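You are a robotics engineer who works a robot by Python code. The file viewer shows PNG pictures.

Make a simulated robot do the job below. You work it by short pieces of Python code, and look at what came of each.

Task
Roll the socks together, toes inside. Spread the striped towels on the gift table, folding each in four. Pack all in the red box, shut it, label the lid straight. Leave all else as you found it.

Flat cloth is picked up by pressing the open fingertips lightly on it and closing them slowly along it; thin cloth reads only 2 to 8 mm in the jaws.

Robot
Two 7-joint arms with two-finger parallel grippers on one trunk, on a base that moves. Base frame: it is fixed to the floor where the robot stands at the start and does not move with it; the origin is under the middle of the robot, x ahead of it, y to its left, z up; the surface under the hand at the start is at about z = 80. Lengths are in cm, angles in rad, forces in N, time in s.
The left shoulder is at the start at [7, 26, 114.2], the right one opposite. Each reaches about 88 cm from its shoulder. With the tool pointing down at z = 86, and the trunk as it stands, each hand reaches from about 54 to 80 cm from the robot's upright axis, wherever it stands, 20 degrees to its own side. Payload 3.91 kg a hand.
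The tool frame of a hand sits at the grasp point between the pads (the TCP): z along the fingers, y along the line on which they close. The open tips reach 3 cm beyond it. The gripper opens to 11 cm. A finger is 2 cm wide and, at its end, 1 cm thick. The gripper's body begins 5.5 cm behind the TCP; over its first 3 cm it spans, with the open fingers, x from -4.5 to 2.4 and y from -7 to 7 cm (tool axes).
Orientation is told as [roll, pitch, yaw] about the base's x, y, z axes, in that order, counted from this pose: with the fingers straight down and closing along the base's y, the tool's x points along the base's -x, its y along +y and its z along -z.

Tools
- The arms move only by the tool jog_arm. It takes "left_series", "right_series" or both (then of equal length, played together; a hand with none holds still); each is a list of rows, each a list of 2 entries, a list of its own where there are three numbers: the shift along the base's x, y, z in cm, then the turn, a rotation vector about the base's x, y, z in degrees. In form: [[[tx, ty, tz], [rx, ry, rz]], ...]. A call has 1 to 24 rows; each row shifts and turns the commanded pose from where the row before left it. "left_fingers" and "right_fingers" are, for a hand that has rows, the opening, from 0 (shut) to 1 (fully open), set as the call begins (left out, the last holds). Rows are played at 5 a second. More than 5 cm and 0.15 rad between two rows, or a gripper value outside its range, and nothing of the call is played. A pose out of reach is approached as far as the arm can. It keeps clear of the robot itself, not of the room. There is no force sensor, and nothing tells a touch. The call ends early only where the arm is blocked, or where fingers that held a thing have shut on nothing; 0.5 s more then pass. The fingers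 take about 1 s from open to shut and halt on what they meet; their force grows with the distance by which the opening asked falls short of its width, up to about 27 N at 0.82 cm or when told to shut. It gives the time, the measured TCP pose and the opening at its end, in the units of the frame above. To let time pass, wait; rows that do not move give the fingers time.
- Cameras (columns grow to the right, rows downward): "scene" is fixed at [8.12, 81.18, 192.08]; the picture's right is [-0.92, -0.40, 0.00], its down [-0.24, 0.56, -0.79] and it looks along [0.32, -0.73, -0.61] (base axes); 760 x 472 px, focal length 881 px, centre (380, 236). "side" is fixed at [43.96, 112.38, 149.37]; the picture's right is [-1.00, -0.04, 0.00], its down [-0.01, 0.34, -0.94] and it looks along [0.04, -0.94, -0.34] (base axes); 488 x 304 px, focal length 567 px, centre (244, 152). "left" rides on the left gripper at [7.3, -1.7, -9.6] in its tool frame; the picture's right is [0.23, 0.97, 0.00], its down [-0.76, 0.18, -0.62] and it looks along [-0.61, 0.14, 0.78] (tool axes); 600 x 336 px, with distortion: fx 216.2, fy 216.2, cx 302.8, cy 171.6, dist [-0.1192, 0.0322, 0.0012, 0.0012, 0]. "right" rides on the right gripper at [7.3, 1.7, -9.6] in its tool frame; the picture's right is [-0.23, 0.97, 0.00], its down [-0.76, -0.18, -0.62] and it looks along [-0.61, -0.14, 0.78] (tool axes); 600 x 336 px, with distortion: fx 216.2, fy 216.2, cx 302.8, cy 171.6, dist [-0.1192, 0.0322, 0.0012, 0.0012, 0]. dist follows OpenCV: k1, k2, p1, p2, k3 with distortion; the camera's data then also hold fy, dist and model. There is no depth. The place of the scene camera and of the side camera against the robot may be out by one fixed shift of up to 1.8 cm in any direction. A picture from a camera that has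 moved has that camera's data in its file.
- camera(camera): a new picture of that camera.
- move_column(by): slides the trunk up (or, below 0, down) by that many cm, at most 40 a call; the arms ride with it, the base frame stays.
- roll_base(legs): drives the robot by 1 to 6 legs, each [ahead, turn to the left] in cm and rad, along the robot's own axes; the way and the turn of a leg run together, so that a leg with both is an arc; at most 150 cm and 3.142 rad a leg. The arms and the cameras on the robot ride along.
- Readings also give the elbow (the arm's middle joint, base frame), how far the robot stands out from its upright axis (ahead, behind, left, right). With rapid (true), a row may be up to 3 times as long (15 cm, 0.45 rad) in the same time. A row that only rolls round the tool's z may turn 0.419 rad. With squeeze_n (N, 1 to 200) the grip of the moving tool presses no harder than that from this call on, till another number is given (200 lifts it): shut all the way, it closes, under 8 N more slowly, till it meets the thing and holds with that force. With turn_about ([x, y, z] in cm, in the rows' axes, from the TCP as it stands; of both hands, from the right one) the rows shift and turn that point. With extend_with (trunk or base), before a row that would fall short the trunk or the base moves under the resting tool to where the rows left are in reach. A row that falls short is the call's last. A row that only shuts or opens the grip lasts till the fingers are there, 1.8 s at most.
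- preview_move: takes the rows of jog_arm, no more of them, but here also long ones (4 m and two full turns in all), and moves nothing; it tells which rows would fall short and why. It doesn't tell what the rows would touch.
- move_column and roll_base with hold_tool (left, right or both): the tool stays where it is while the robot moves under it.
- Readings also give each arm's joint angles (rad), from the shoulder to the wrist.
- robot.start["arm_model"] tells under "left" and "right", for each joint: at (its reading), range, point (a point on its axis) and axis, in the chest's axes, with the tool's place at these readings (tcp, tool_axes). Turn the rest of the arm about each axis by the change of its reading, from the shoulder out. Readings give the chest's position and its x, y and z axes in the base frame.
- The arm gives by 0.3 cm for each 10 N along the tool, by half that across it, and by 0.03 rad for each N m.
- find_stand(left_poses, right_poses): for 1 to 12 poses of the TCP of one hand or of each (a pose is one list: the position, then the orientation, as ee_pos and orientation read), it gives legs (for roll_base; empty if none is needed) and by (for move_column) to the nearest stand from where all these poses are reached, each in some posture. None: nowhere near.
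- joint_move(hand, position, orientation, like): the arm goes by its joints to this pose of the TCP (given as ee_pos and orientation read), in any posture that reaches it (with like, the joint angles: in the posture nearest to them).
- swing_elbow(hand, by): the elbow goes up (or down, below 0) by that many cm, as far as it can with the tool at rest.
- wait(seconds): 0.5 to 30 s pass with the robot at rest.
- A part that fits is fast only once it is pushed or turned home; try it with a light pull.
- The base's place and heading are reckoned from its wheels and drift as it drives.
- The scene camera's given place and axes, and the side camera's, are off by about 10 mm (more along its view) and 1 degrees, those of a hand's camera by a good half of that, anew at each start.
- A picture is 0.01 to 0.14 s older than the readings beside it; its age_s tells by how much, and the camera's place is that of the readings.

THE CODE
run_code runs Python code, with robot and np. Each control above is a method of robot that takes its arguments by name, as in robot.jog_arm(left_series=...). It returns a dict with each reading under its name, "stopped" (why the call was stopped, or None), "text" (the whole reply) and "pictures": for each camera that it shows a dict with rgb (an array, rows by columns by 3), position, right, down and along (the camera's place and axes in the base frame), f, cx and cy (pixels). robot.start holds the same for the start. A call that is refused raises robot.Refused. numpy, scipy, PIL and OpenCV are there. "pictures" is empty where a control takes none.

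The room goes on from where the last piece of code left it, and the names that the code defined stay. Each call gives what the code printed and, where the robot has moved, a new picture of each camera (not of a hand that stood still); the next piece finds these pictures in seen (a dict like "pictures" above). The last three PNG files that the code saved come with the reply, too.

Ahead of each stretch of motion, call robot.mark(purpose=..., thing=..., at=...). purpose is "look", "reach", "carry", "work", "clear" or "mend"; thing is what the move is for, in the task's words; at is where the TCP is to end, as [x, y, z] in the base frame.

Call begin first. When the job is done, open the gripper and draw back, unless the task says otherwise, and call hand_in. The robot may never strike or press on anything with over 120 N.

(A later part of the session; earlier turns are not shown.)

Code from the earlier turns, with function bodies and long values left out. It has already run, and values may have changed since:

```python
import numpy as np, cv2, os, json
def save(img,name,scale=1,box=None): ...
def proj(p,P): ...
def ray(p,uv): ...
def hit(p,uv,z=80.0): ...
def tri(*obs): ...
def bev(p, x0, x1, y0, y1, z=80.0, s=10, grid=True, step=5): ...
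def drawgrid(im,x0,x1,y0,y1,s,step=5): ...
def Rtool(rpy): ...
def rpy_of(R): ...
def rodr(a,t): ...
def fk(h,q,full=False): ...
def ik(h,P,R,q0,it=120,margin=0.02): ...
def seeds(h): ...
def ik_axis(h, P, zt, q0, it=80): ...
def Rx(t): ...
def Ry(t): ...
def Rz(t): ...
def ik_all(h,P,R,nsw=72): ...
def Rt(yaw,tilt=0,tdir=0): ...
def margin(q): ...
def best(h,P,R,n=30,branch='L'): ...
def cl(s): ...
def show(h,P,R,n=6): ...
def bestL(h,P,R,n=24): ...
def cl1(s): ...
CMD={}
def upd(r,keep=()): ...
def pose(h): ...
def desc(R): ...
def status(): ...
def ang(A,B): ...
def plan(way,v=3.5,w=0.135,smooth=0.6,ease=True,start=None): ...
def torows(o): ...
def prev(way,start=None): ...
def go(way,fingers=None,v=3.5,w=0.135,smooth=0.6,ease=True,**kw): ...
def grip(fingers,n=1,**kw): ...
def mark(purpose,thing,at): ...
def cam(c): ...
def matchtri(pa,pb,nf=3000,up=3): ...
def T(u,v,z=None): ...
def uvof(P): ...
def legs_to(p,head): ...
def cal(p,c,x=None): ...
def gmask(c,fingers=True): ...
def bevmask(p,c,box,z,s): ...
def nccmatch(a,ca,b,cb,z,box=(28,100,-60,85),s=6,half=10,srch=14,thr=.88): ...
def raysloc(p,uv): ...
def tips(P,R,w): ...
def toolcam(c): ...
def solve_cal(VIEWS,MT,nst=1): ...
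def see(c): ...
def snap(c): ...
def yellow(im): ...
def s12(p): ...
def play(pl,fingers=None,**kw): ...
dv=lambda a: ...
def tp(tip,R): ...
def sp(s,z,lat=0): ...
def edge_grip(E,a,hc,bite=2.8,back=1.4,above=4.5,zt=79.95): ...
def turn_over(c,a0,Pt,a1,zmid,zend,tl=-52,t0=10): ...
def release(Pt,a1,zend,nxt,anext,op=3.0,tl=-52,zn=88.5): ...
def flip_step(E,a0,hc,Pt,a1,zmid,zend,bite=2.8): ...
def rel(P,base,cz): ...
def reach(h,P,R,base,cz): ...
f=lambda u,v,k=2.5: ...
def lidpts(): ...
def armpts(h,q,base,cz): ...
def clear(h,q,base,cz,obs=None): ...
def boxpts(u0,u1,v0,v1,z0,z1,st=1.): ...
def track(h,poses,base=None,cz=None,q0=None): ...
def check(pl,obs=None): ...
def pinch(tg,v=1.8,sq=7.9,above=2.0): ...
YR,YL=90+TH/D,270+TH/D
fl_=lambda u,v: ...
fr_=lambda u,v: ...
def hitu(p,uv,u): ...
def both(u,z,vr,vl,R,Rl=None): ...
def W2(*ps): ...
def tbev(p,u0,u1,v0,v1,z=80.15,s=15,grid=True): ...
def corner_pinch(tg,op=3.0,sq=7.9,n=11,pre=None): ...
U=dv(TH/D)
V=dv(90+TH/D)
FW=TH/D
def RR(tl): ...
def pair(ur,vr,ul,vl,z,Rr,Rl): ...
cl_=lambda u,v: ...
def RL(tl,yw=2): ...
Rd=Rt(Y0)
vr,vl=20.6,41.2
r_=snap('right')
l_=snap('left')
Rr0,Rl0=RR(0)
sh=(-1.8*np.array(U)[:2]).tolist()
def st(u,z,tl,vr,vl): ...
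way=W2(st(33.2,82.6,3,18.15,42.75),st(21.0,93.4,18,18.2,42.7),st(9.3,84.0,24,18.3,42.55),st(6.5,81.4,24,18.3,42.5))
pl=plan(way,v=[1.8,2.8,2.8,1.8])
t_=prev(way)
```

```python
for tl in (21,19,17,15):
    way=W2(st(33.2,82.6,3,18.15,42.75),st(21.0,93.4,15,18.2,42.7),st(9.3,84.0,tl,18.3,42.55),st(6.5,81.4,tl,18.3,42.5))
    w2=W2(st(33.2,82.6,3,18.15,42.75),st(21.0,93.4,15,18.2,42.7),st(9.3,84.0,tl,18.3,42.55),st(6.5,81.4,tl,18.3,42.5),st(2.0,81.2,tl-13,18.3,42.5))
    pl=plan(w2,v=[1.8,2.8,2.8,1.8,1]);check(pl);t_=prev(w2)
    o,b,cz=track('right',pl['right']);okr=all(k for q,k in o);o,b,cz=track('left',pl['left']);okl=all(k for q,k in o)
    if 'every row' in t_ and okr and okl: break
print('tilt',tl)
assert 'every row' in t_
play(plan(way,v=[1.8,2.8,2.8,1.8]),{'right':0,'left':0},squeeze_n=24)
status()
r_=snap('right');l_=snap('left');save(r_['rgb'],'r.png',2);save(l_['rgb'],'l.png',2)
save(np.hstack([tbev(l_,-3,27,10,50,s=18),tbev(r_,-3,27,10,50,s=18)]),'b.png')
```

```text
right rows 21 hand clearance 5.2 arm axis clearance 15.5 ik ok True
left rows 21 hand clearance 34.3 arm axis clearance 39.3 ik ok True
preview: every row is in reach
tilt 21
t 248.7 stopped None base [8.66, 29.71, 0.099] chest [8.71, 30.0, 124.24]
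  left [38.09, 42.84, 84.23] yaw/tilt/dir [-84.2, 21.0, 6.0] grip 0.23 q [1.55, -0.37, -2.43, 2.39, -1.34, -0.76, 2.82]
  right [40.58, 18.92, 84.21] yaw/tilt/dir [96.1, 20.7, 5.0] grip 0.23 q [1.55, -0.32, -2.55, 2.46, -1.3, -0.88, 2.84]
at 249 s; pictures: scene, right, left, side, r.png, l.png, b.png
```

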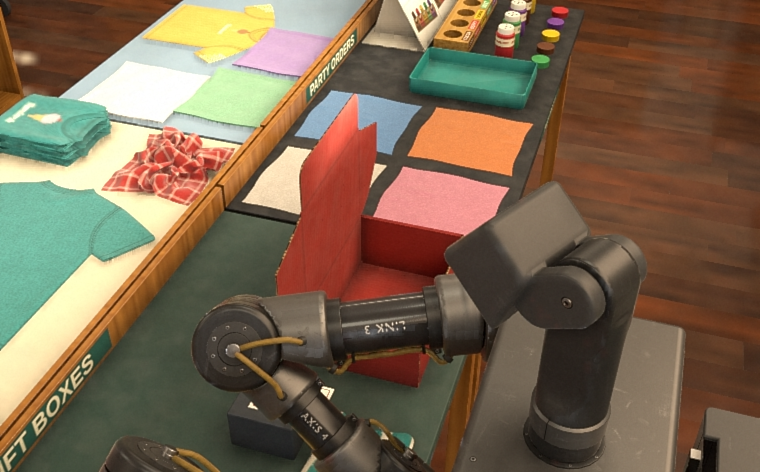

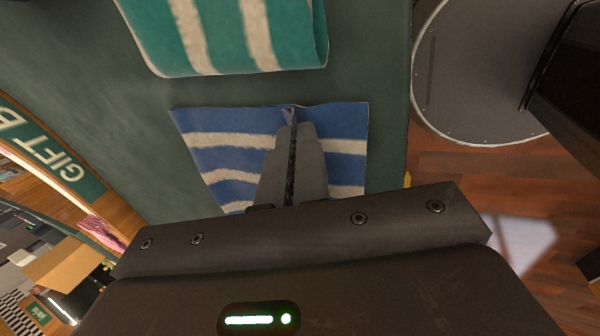

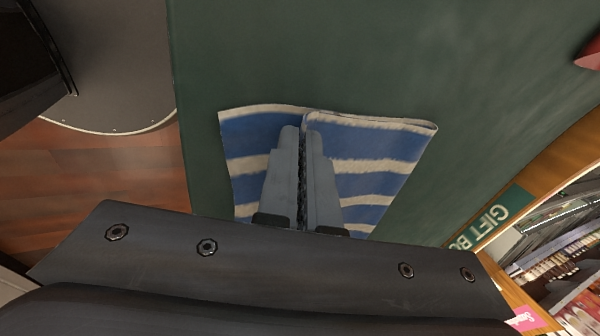

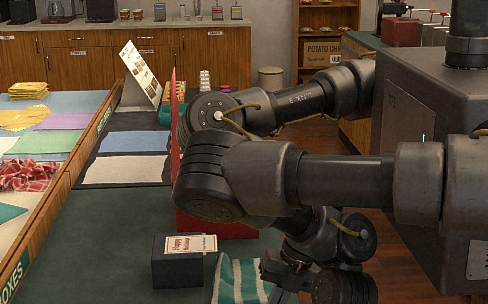

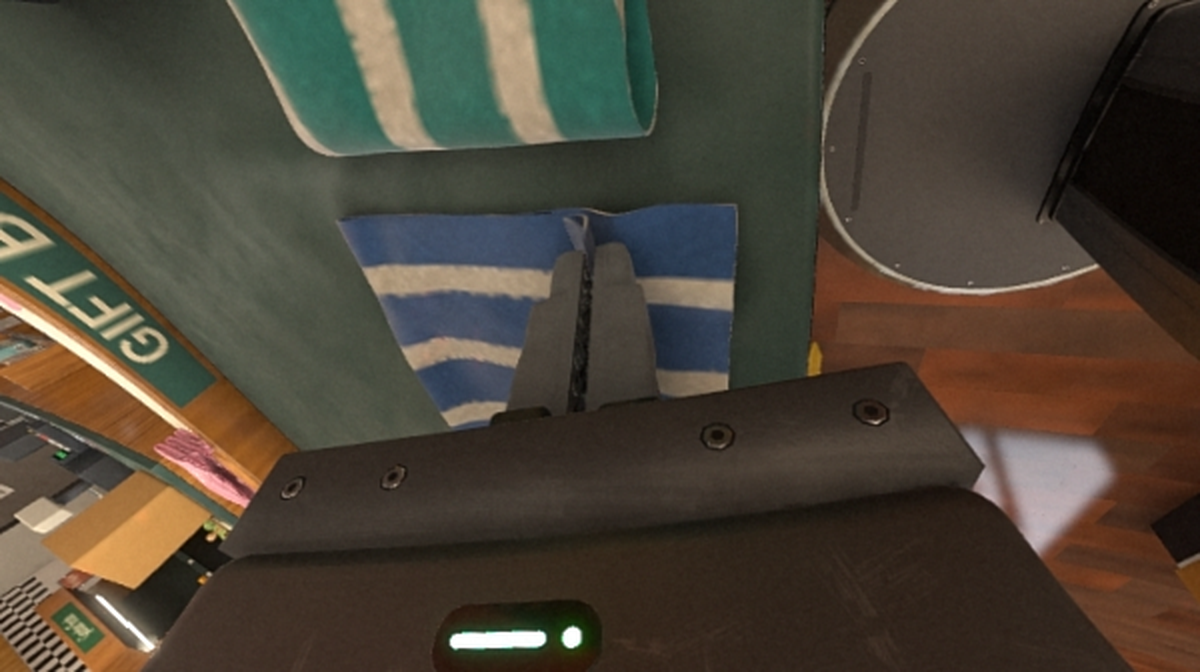

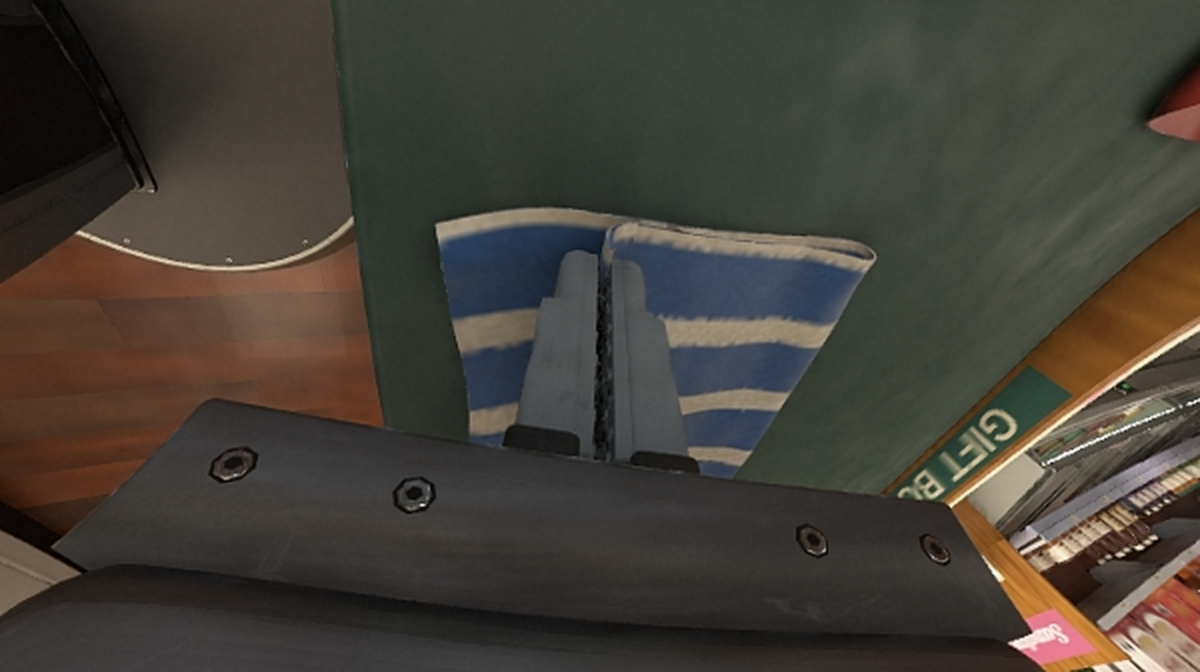

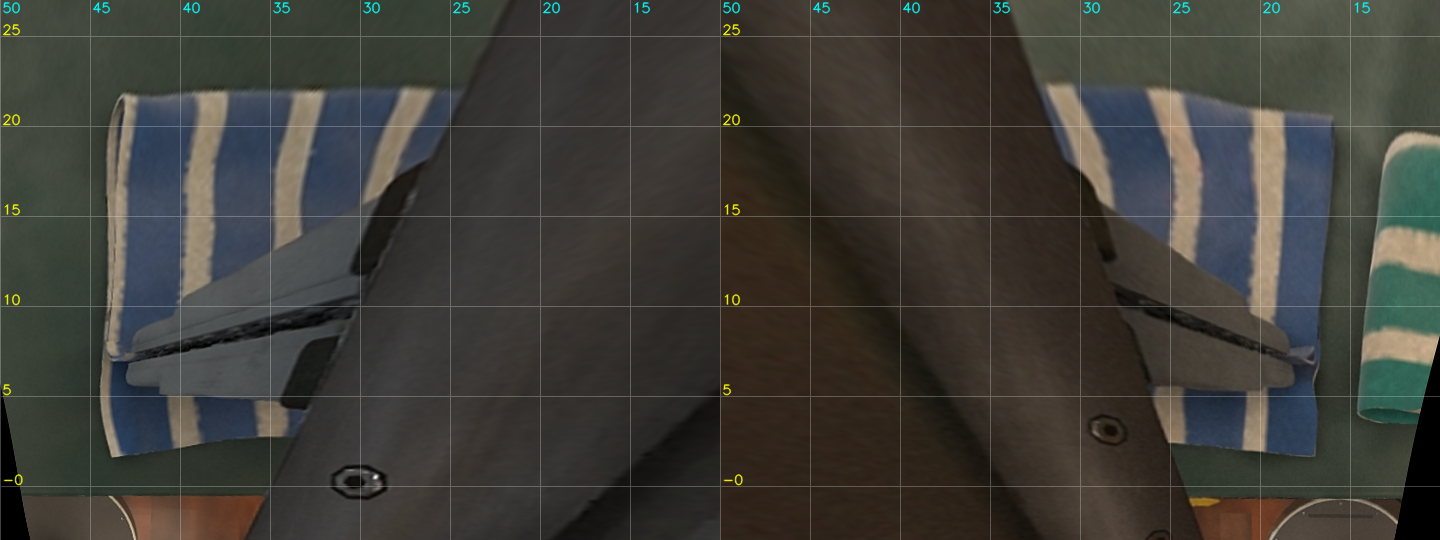

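```python
go(W2(st(2.2,81.15,8,18.3,42.5)),fingers={'right':3.0,'left':3.0},v=1.0,w=.06,ease=False,smooth=.1)
mark('reach','blue striped towel',T(11.5,38,95))
way={'right':[tp(T(2.6,18.3,85),Rt(YR,5,FW)),tp(T(7,25,92),Rt(135)),tp(T(11.5,37,94),Rt(188))],
     'left':[tp(T(2.6,42.7,85),Rt(YL,5,FW)),tp(T(12,53,94),Rt(YL)),tp(T(22,62,98),Rt(YL))]}
pl=plan(way,v=[2.5,4,4],w=.145);check(pl);t_=prev(way)
assert 'every row' in t_
play(pl)
status()
r_=snap('right');l_=snap('left')
save(np.hstack([tbev(l_,-3,27,10,50,z=80.4,s=18),tbev(r_,-3,27,10,50,z=80.4,s=18)]),'b.png');save(r_['rgb'],'r.png',2.5)
```

```text
right rows 14 hand clearance 13.1 arm axis clearance 21.8 ik ok False
left rows 14 hand clearance 35.1 arm axis clearance 41.9 ik ok True
preview: every row is in reach
t 253.5 stopped None base [8.66, 29.71, 0.099] chest [8.71, 30.0, 124.28]
  left [52.56, 64.04, 100.99] yaw/tilt/dir [-84.2, 0.2, -118.0] grip 3.04 q [2.04, 0.69, -2.18, 2.05, -1.14, 0.18, 1.29]
  right [44.66, 38.15, 97.03] yaw/tilt/dir [-171.6, 0.2, -37.0] grip 3.04 q [2.01, -0.25, -2.08, 1.96, -0.86, 0.18, 0.55]
at 254 s; pictures: scene, right, left, side, b.png, r.png
```

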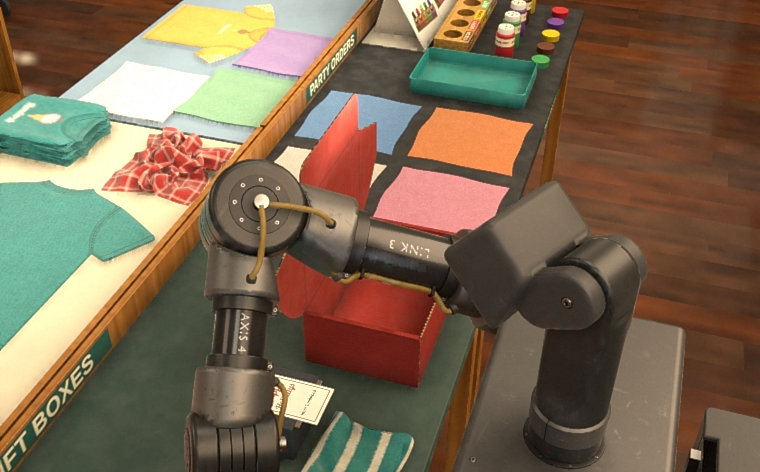

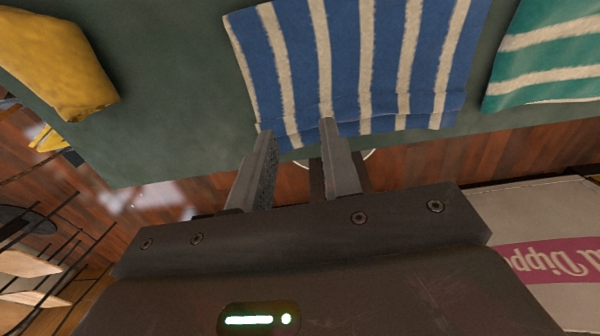

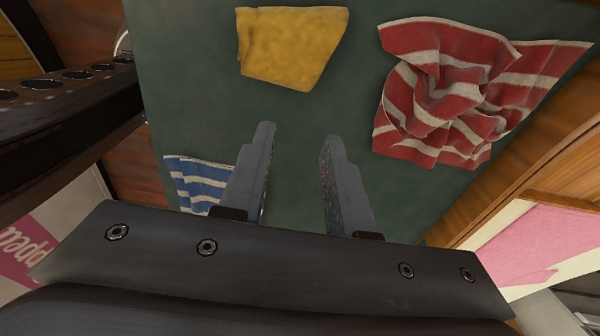

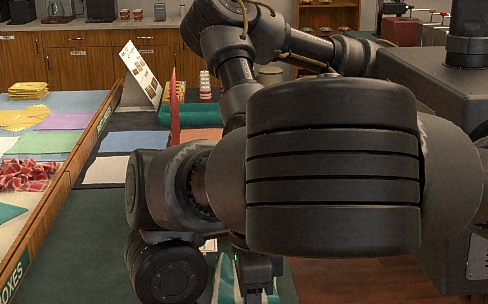

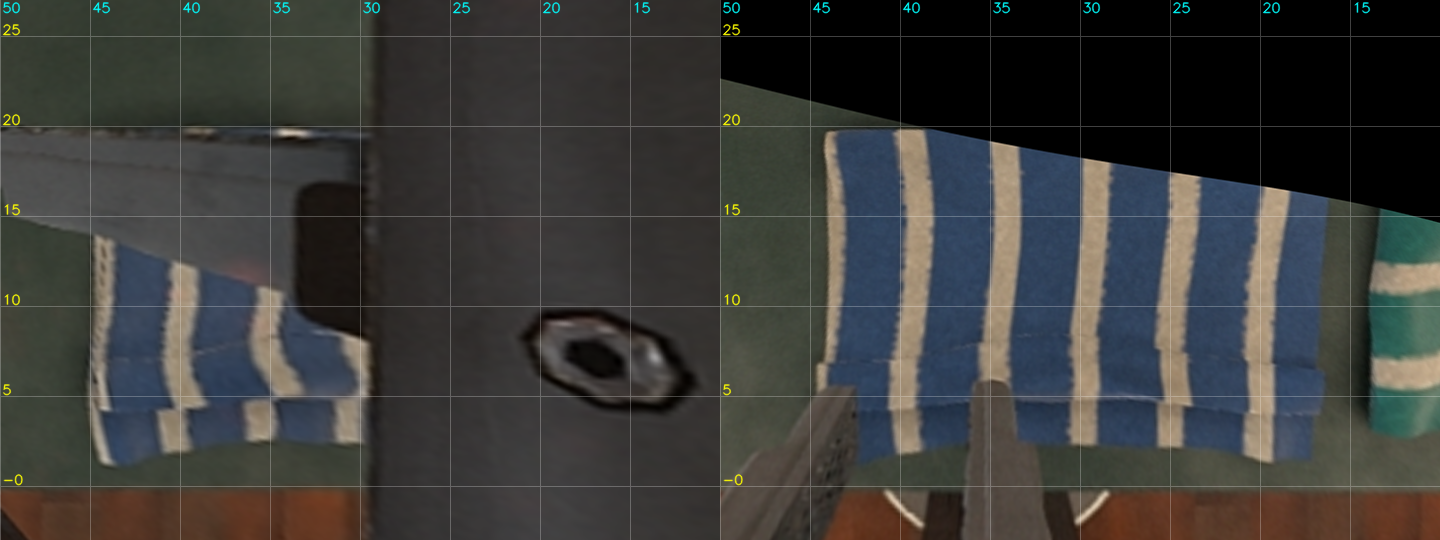

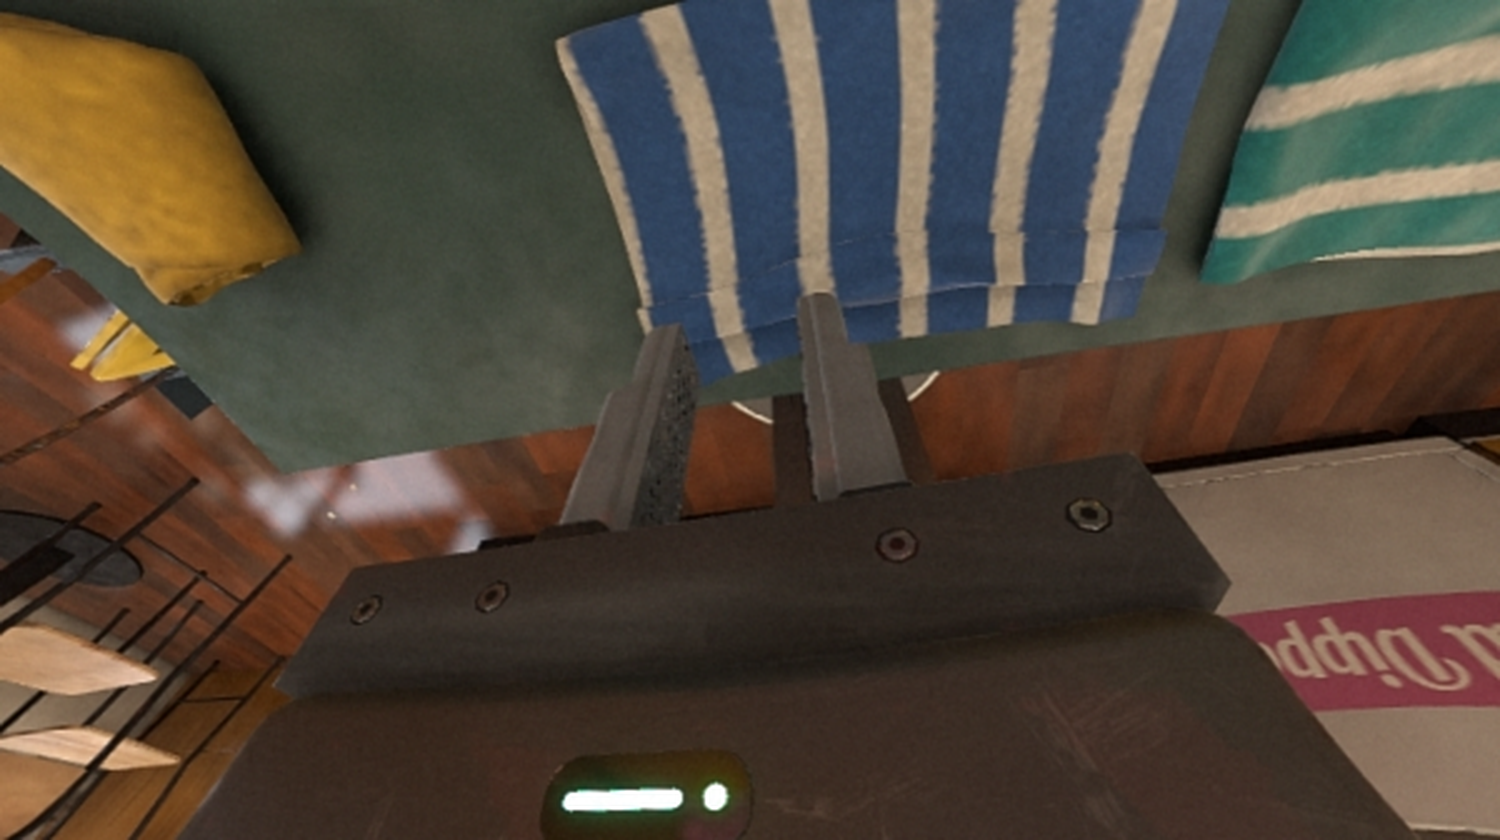

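```python
mark('mend','blue striped towel',T(2.3,30.5,83.5))
way={'right':[tp(T(11.3,30.7,84),Rd),tp(T(11.0,30.5,80.55),Rd),tp(T(2.3,30.5,80.55),Rd),tp(T(2.3,30.7,84),Rd),tp(T(11.0,38,91),Rt(187))]}
pl=plan(way,v=[3.2,1.6,1.3,2.5,3.5],smooth=.35);t_=prev(way)
assert 'every row' in t_
play(pl,{'right':10.8})
status()
r_=snap('right');l_=snap('left')
save(np.hstack([tbev(l_,-3,27,10,50,z=80.4,s=18),tbev(r_,-3,27,10,50,z=80.4,s=18)]),'b.png');save(r_['rgb'],'r.png',2.5)
```

```text
preview: every row is in reach
t 257.9 stopped None base [8.66, 29.71, 0.099] chest [8.71, 30.01, 124.06]
  left [52.54, 64.02, 100.99] yaw/tilt/dir [-84.2, 0.2, -84.0] grip 3.04 q [2.05, 0.68, -2.19, 2.05, -1.13, 0.19, 1.3]
  right [44.05, 39.07, 94.01] yaw/tilt/dir [-172.7, 0.3, -104.0] grip 10.79 q [1.76, -0.22, -1.9, 1.88, -1.17, 0.06, 0.48]
at 258 s; pictures: scene, right, side, b.png, r.png
```

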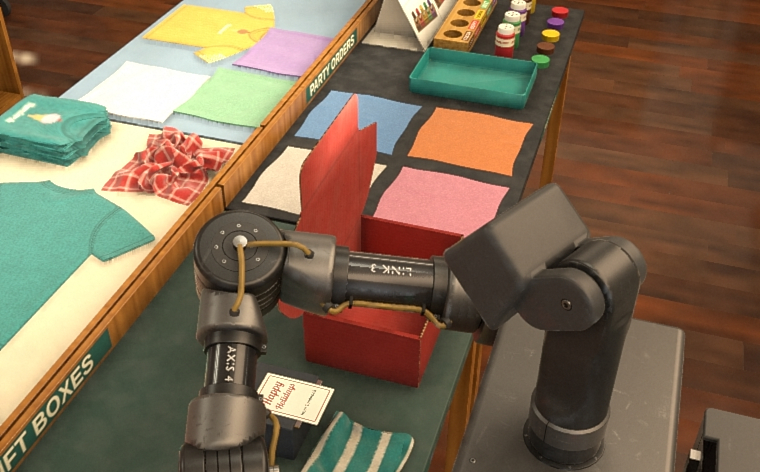

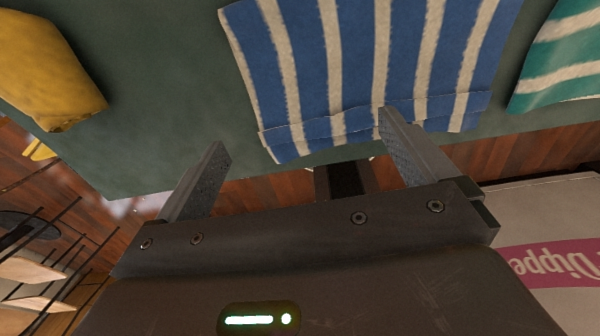

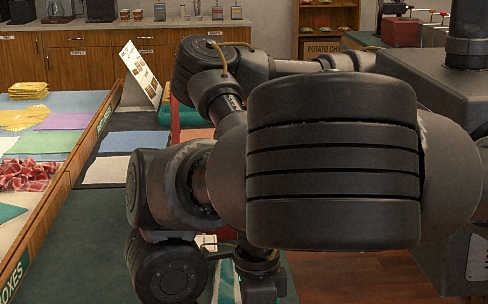

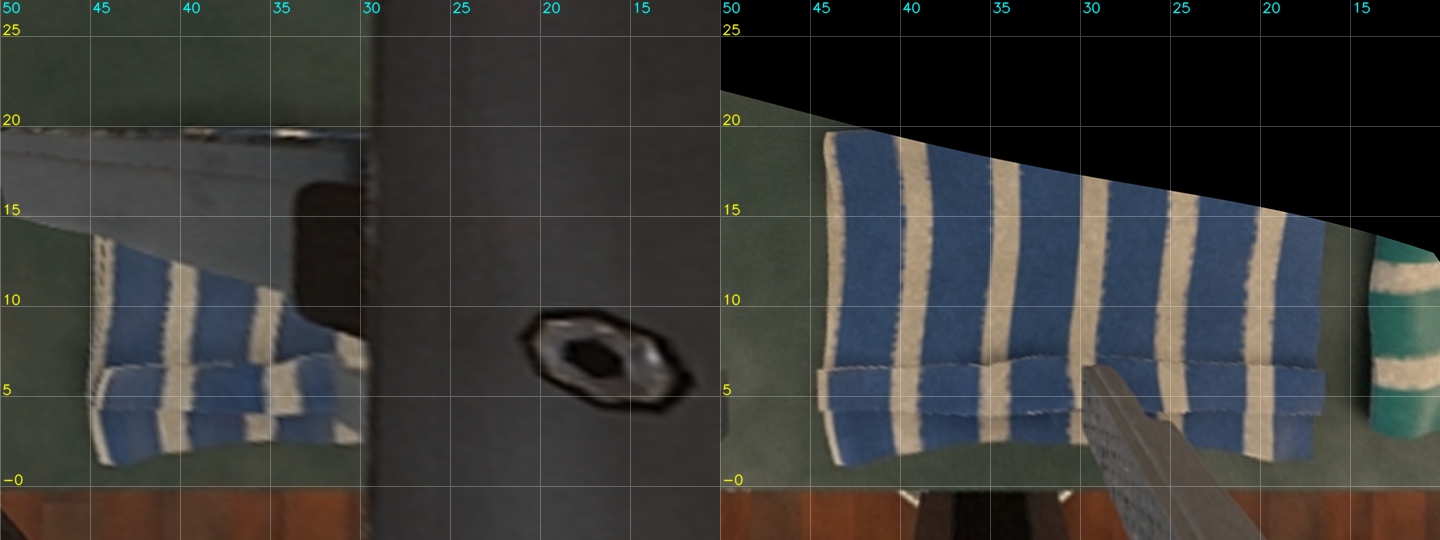

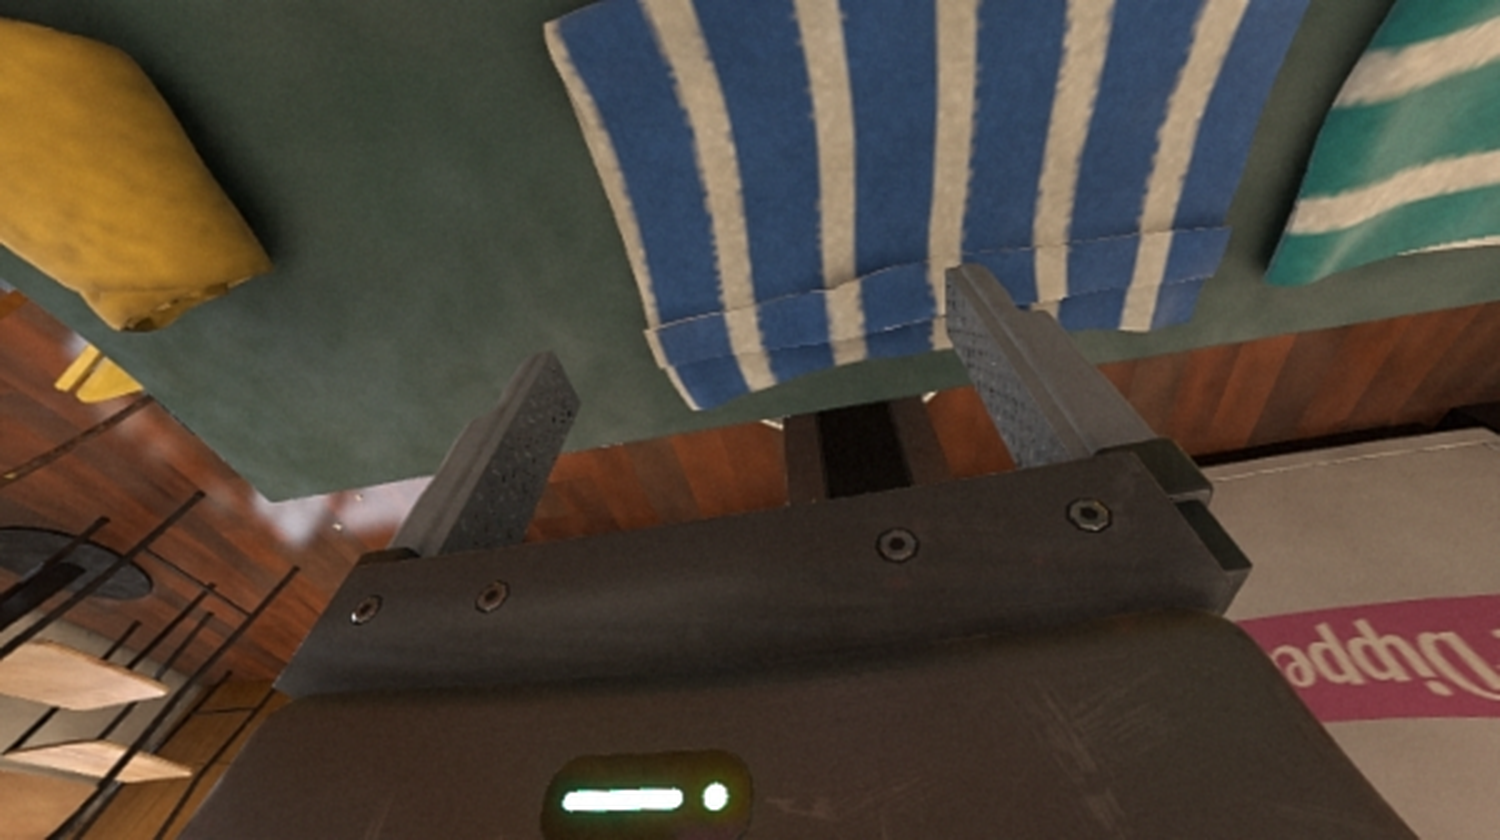

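```python
save(l_['rgb'],'l.png',14,box=(150,140,240,200))
save(r_['rgb'],'r.png',12,box=(240,100,350,175))
save(r_['rgb'],'r2.png',12,box=(400,75,510,145))
print(uvof(l_['position']),uvof(r_['position']))
```

```text
[ 20.62569535  69.08218643 109.96202211] [ 17.7106411   36.20021954 104.15594026]
at 258 s; pictures: l.png, r.png, r2.png
```

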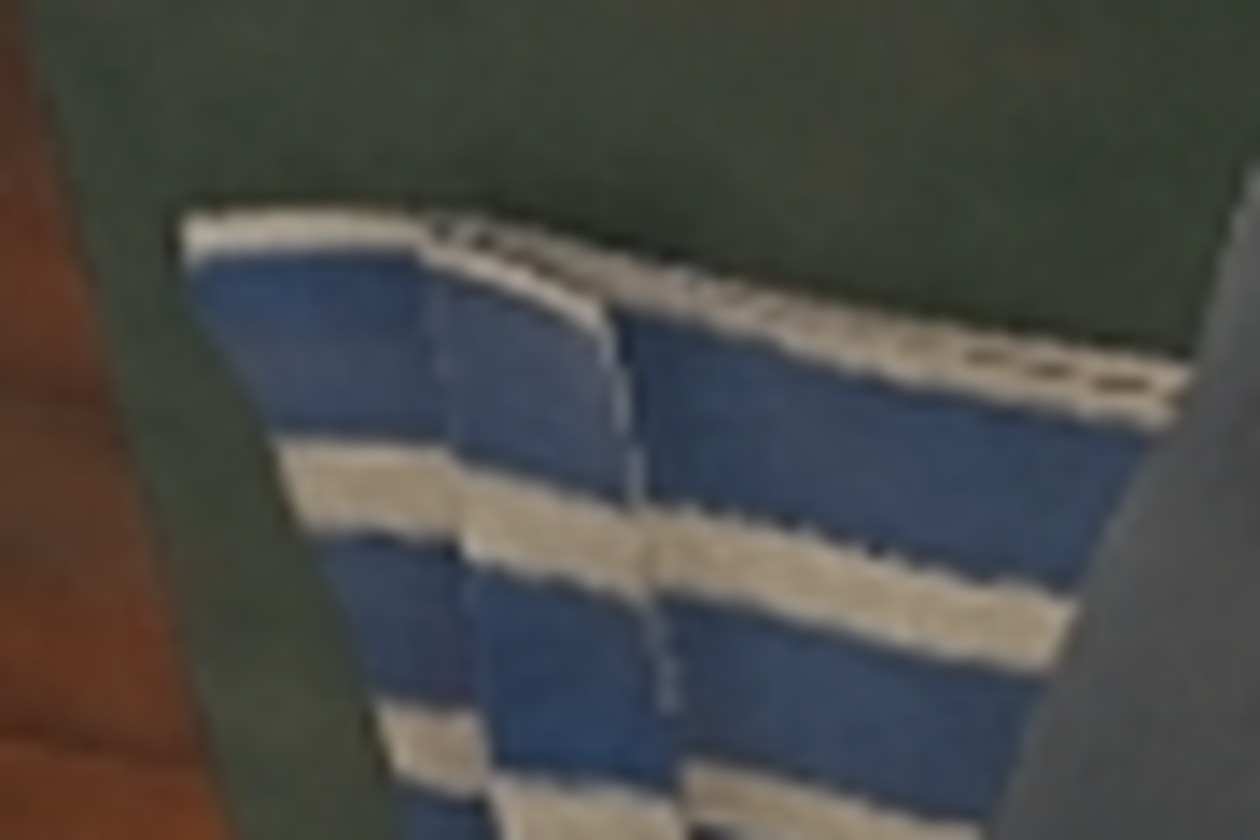

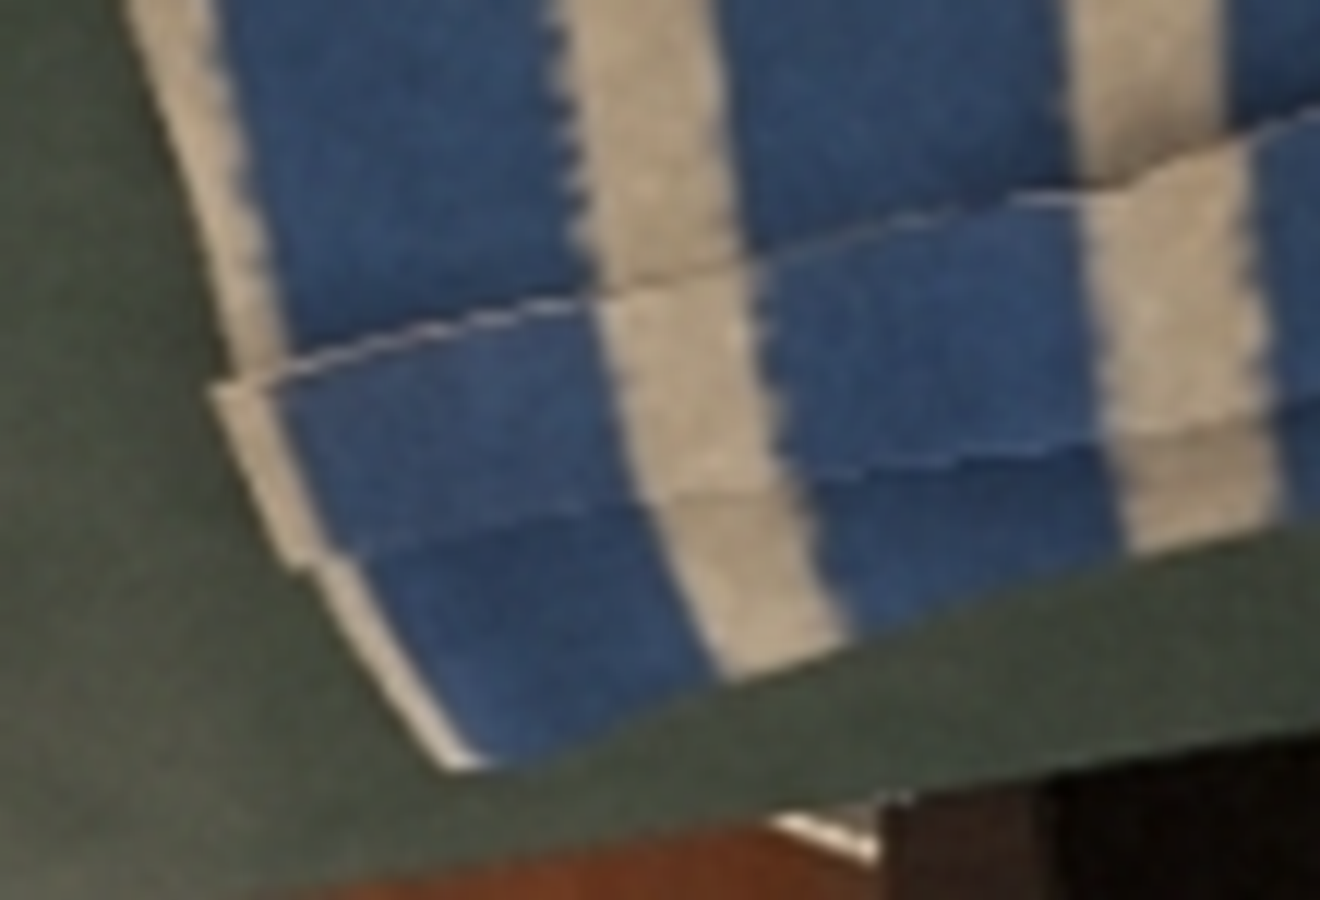

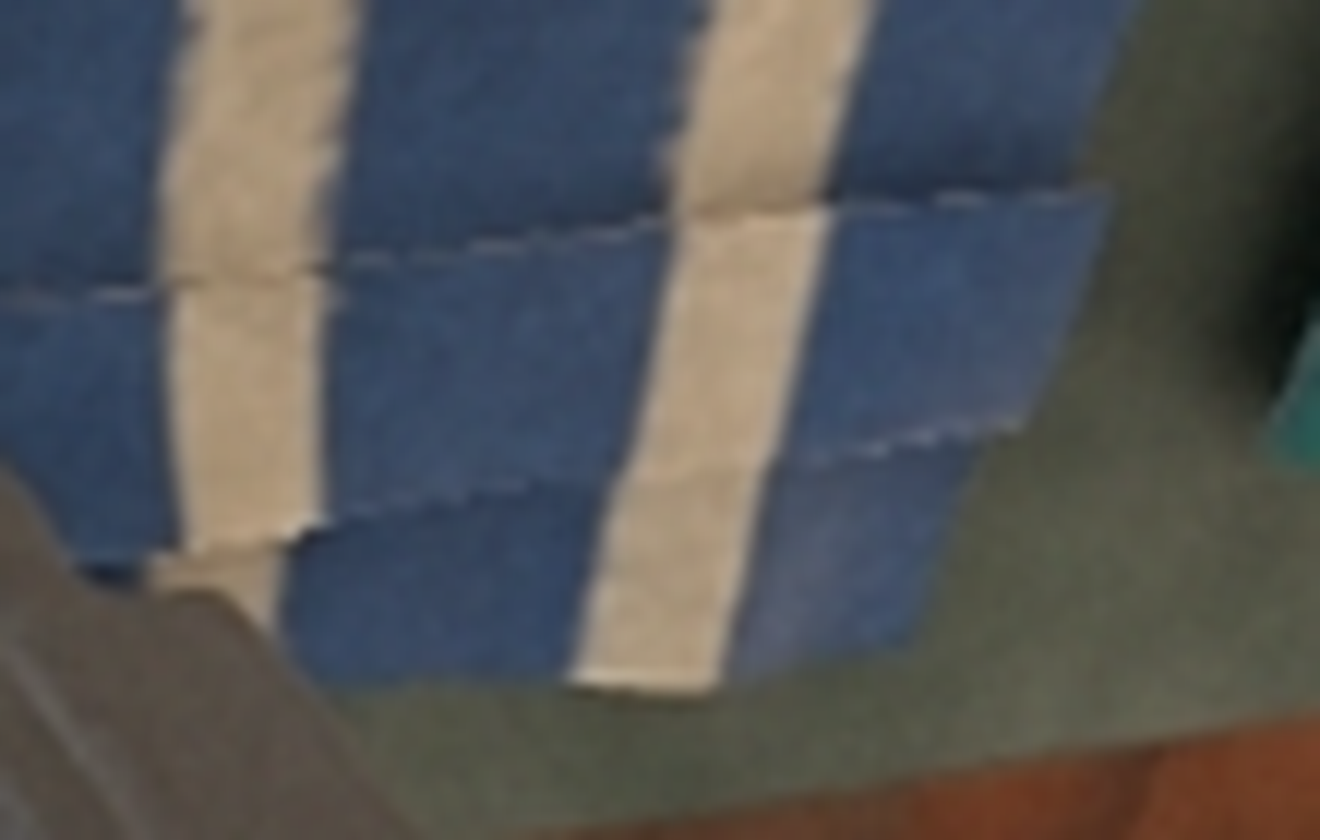

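```python
mark('mend','blue striped towel',T(2.3,22.2,83.3))
way={'right':[tp(T(10,23,87),Rd),tp(T(9.5,22.2,82),Rd),tp(T(9.5,22.2,80.1),Rd)],
     'left':[tp(T(11,41,88),Rt(200)),tp(T(9.5,38.3,82),Rd),tp(T(9.5,38.3,80.13),Rd)]}
pl=plan(way,v=[3.8,2.5,1.2],w=.145,smooth=.4);t_=prev(way)
assert 'every row' in t_
play(pl,{'right':7.0,'left':7.0})
for h in('right','left'): print(h,(pose(h)[0]-CMD[h][0]).round(2),pose(h)[0][2]-3,desc(pose(h)[1]))
r_=snap('right');l_=snap('left')
save(np.hstack([l_['rgb'][40:220,150:450],r_['rgb'][40:220,150:450]]),'r.png',2.5)
```

```text
preview: every row is in reach
right [-0.16  0.09  0.12] 80.22 (np.float64(-173.6), np.float64(0.2), -84)
left [-0.06  0.04  0.1 ] 80.23 (np.float64(-174.0), np.float64(0.3), 74)
at 261 s; pictures: scene, right, left, side, r.png
```

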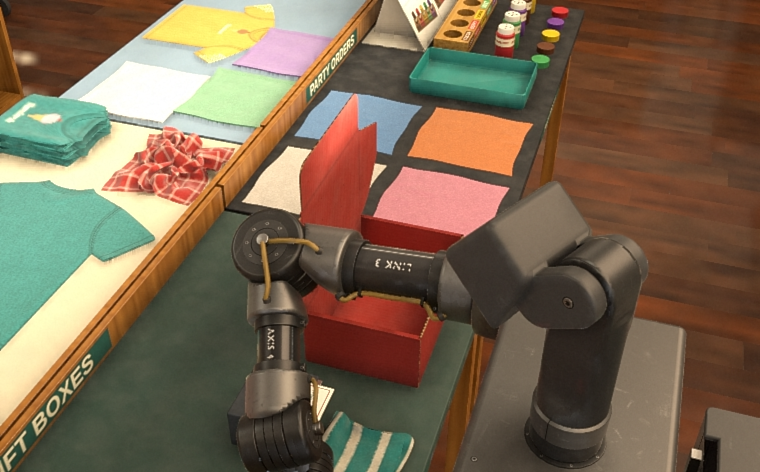

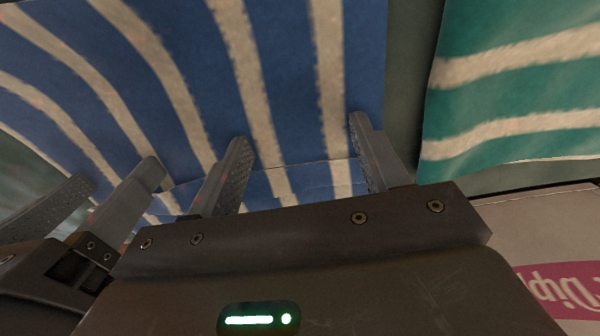

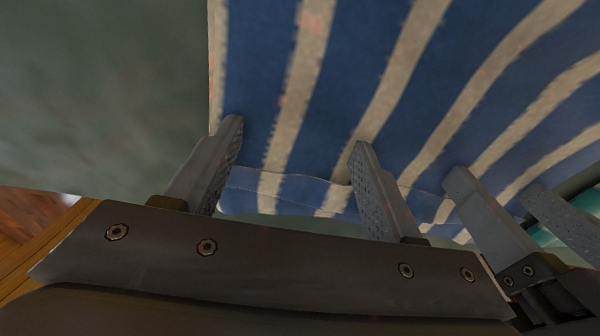

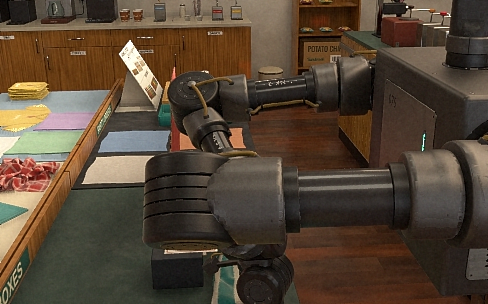

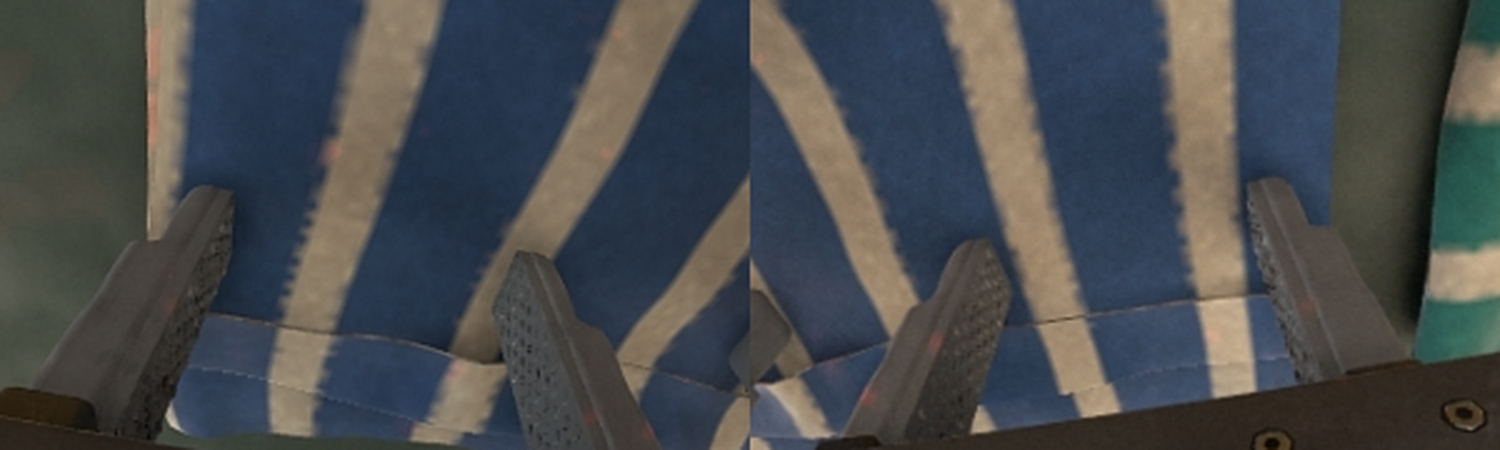

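```python
way=W2(both(9.45,80.32,22.2,38.3,Rd),both(2.2,80.32,22.2,38.3,Rd))
play(plan(way,v=[.25,1.0],smooth=.1,ease=False))
for h in('right','left'): print(h,(pose(h)[0]-CMD[h][0]).round(2))
r_=snap('right');l_=snap('left')
save(np.hstack([l_['rgb'][0:220,150:450],r_['rgb'][0:220,150:450]]),'r.png',2.5)
```

```text
right [-0.16  0.14  0.01]
left [-0.07  0.03  0.02]
at 265 s; pictures: scene, right, left, side, r.png
```

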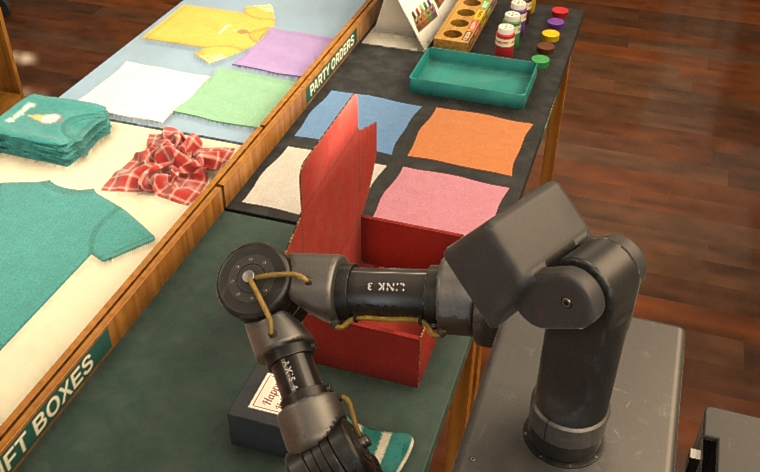

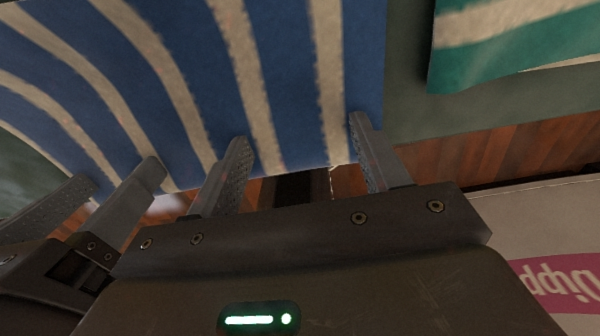

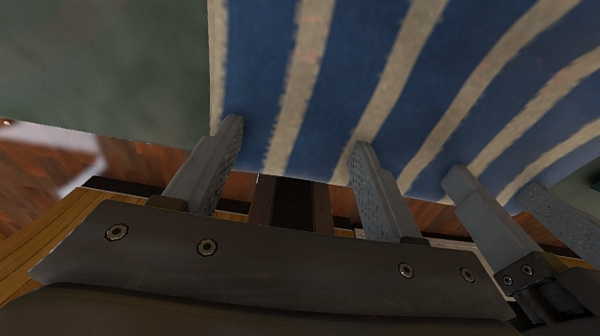

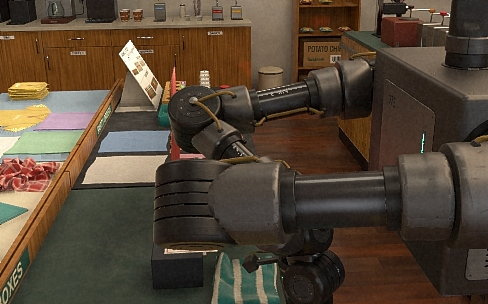

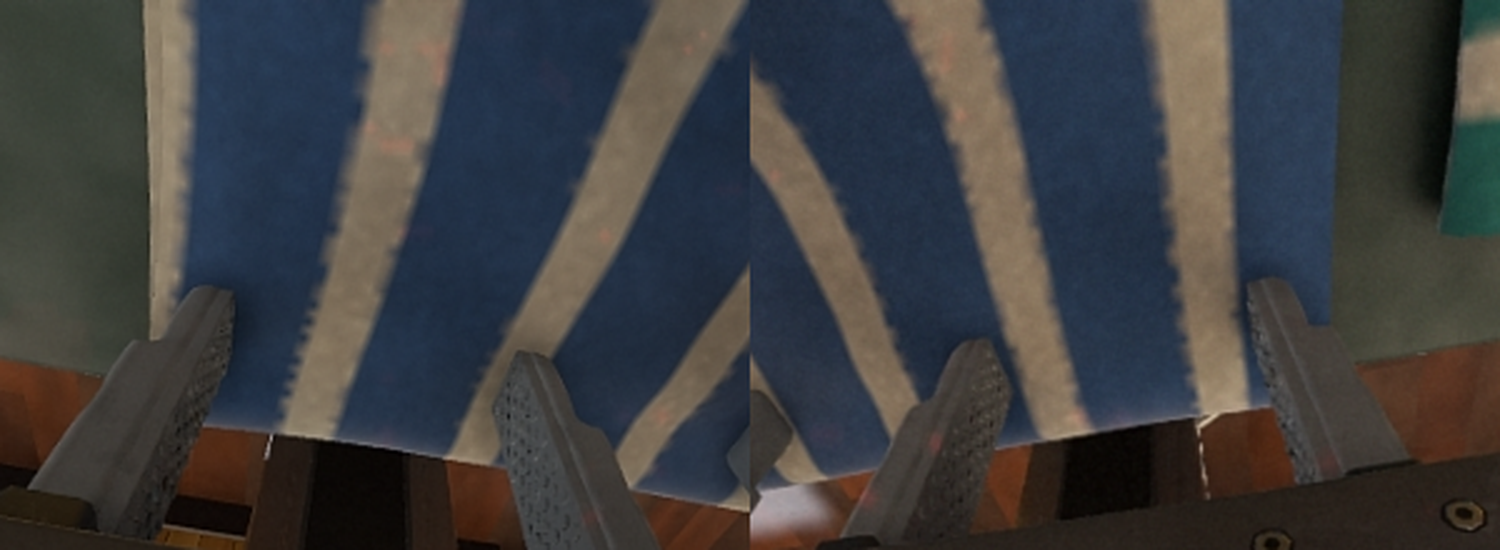

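```python
save(np.hstack([tbev(l_,-6,14,26,48,z=80.2,s=34),tbev(r_,-6,14,12,34,z=80.2,s=34)]),'b.png')
save(snap('side')['rgb'],'s2.png',8,box=(180,225,350,304))
save(r_['rgb'],'r.png',2.5)
```

```text
at 266 s; pictures: b.png, s2.png, r.png
```

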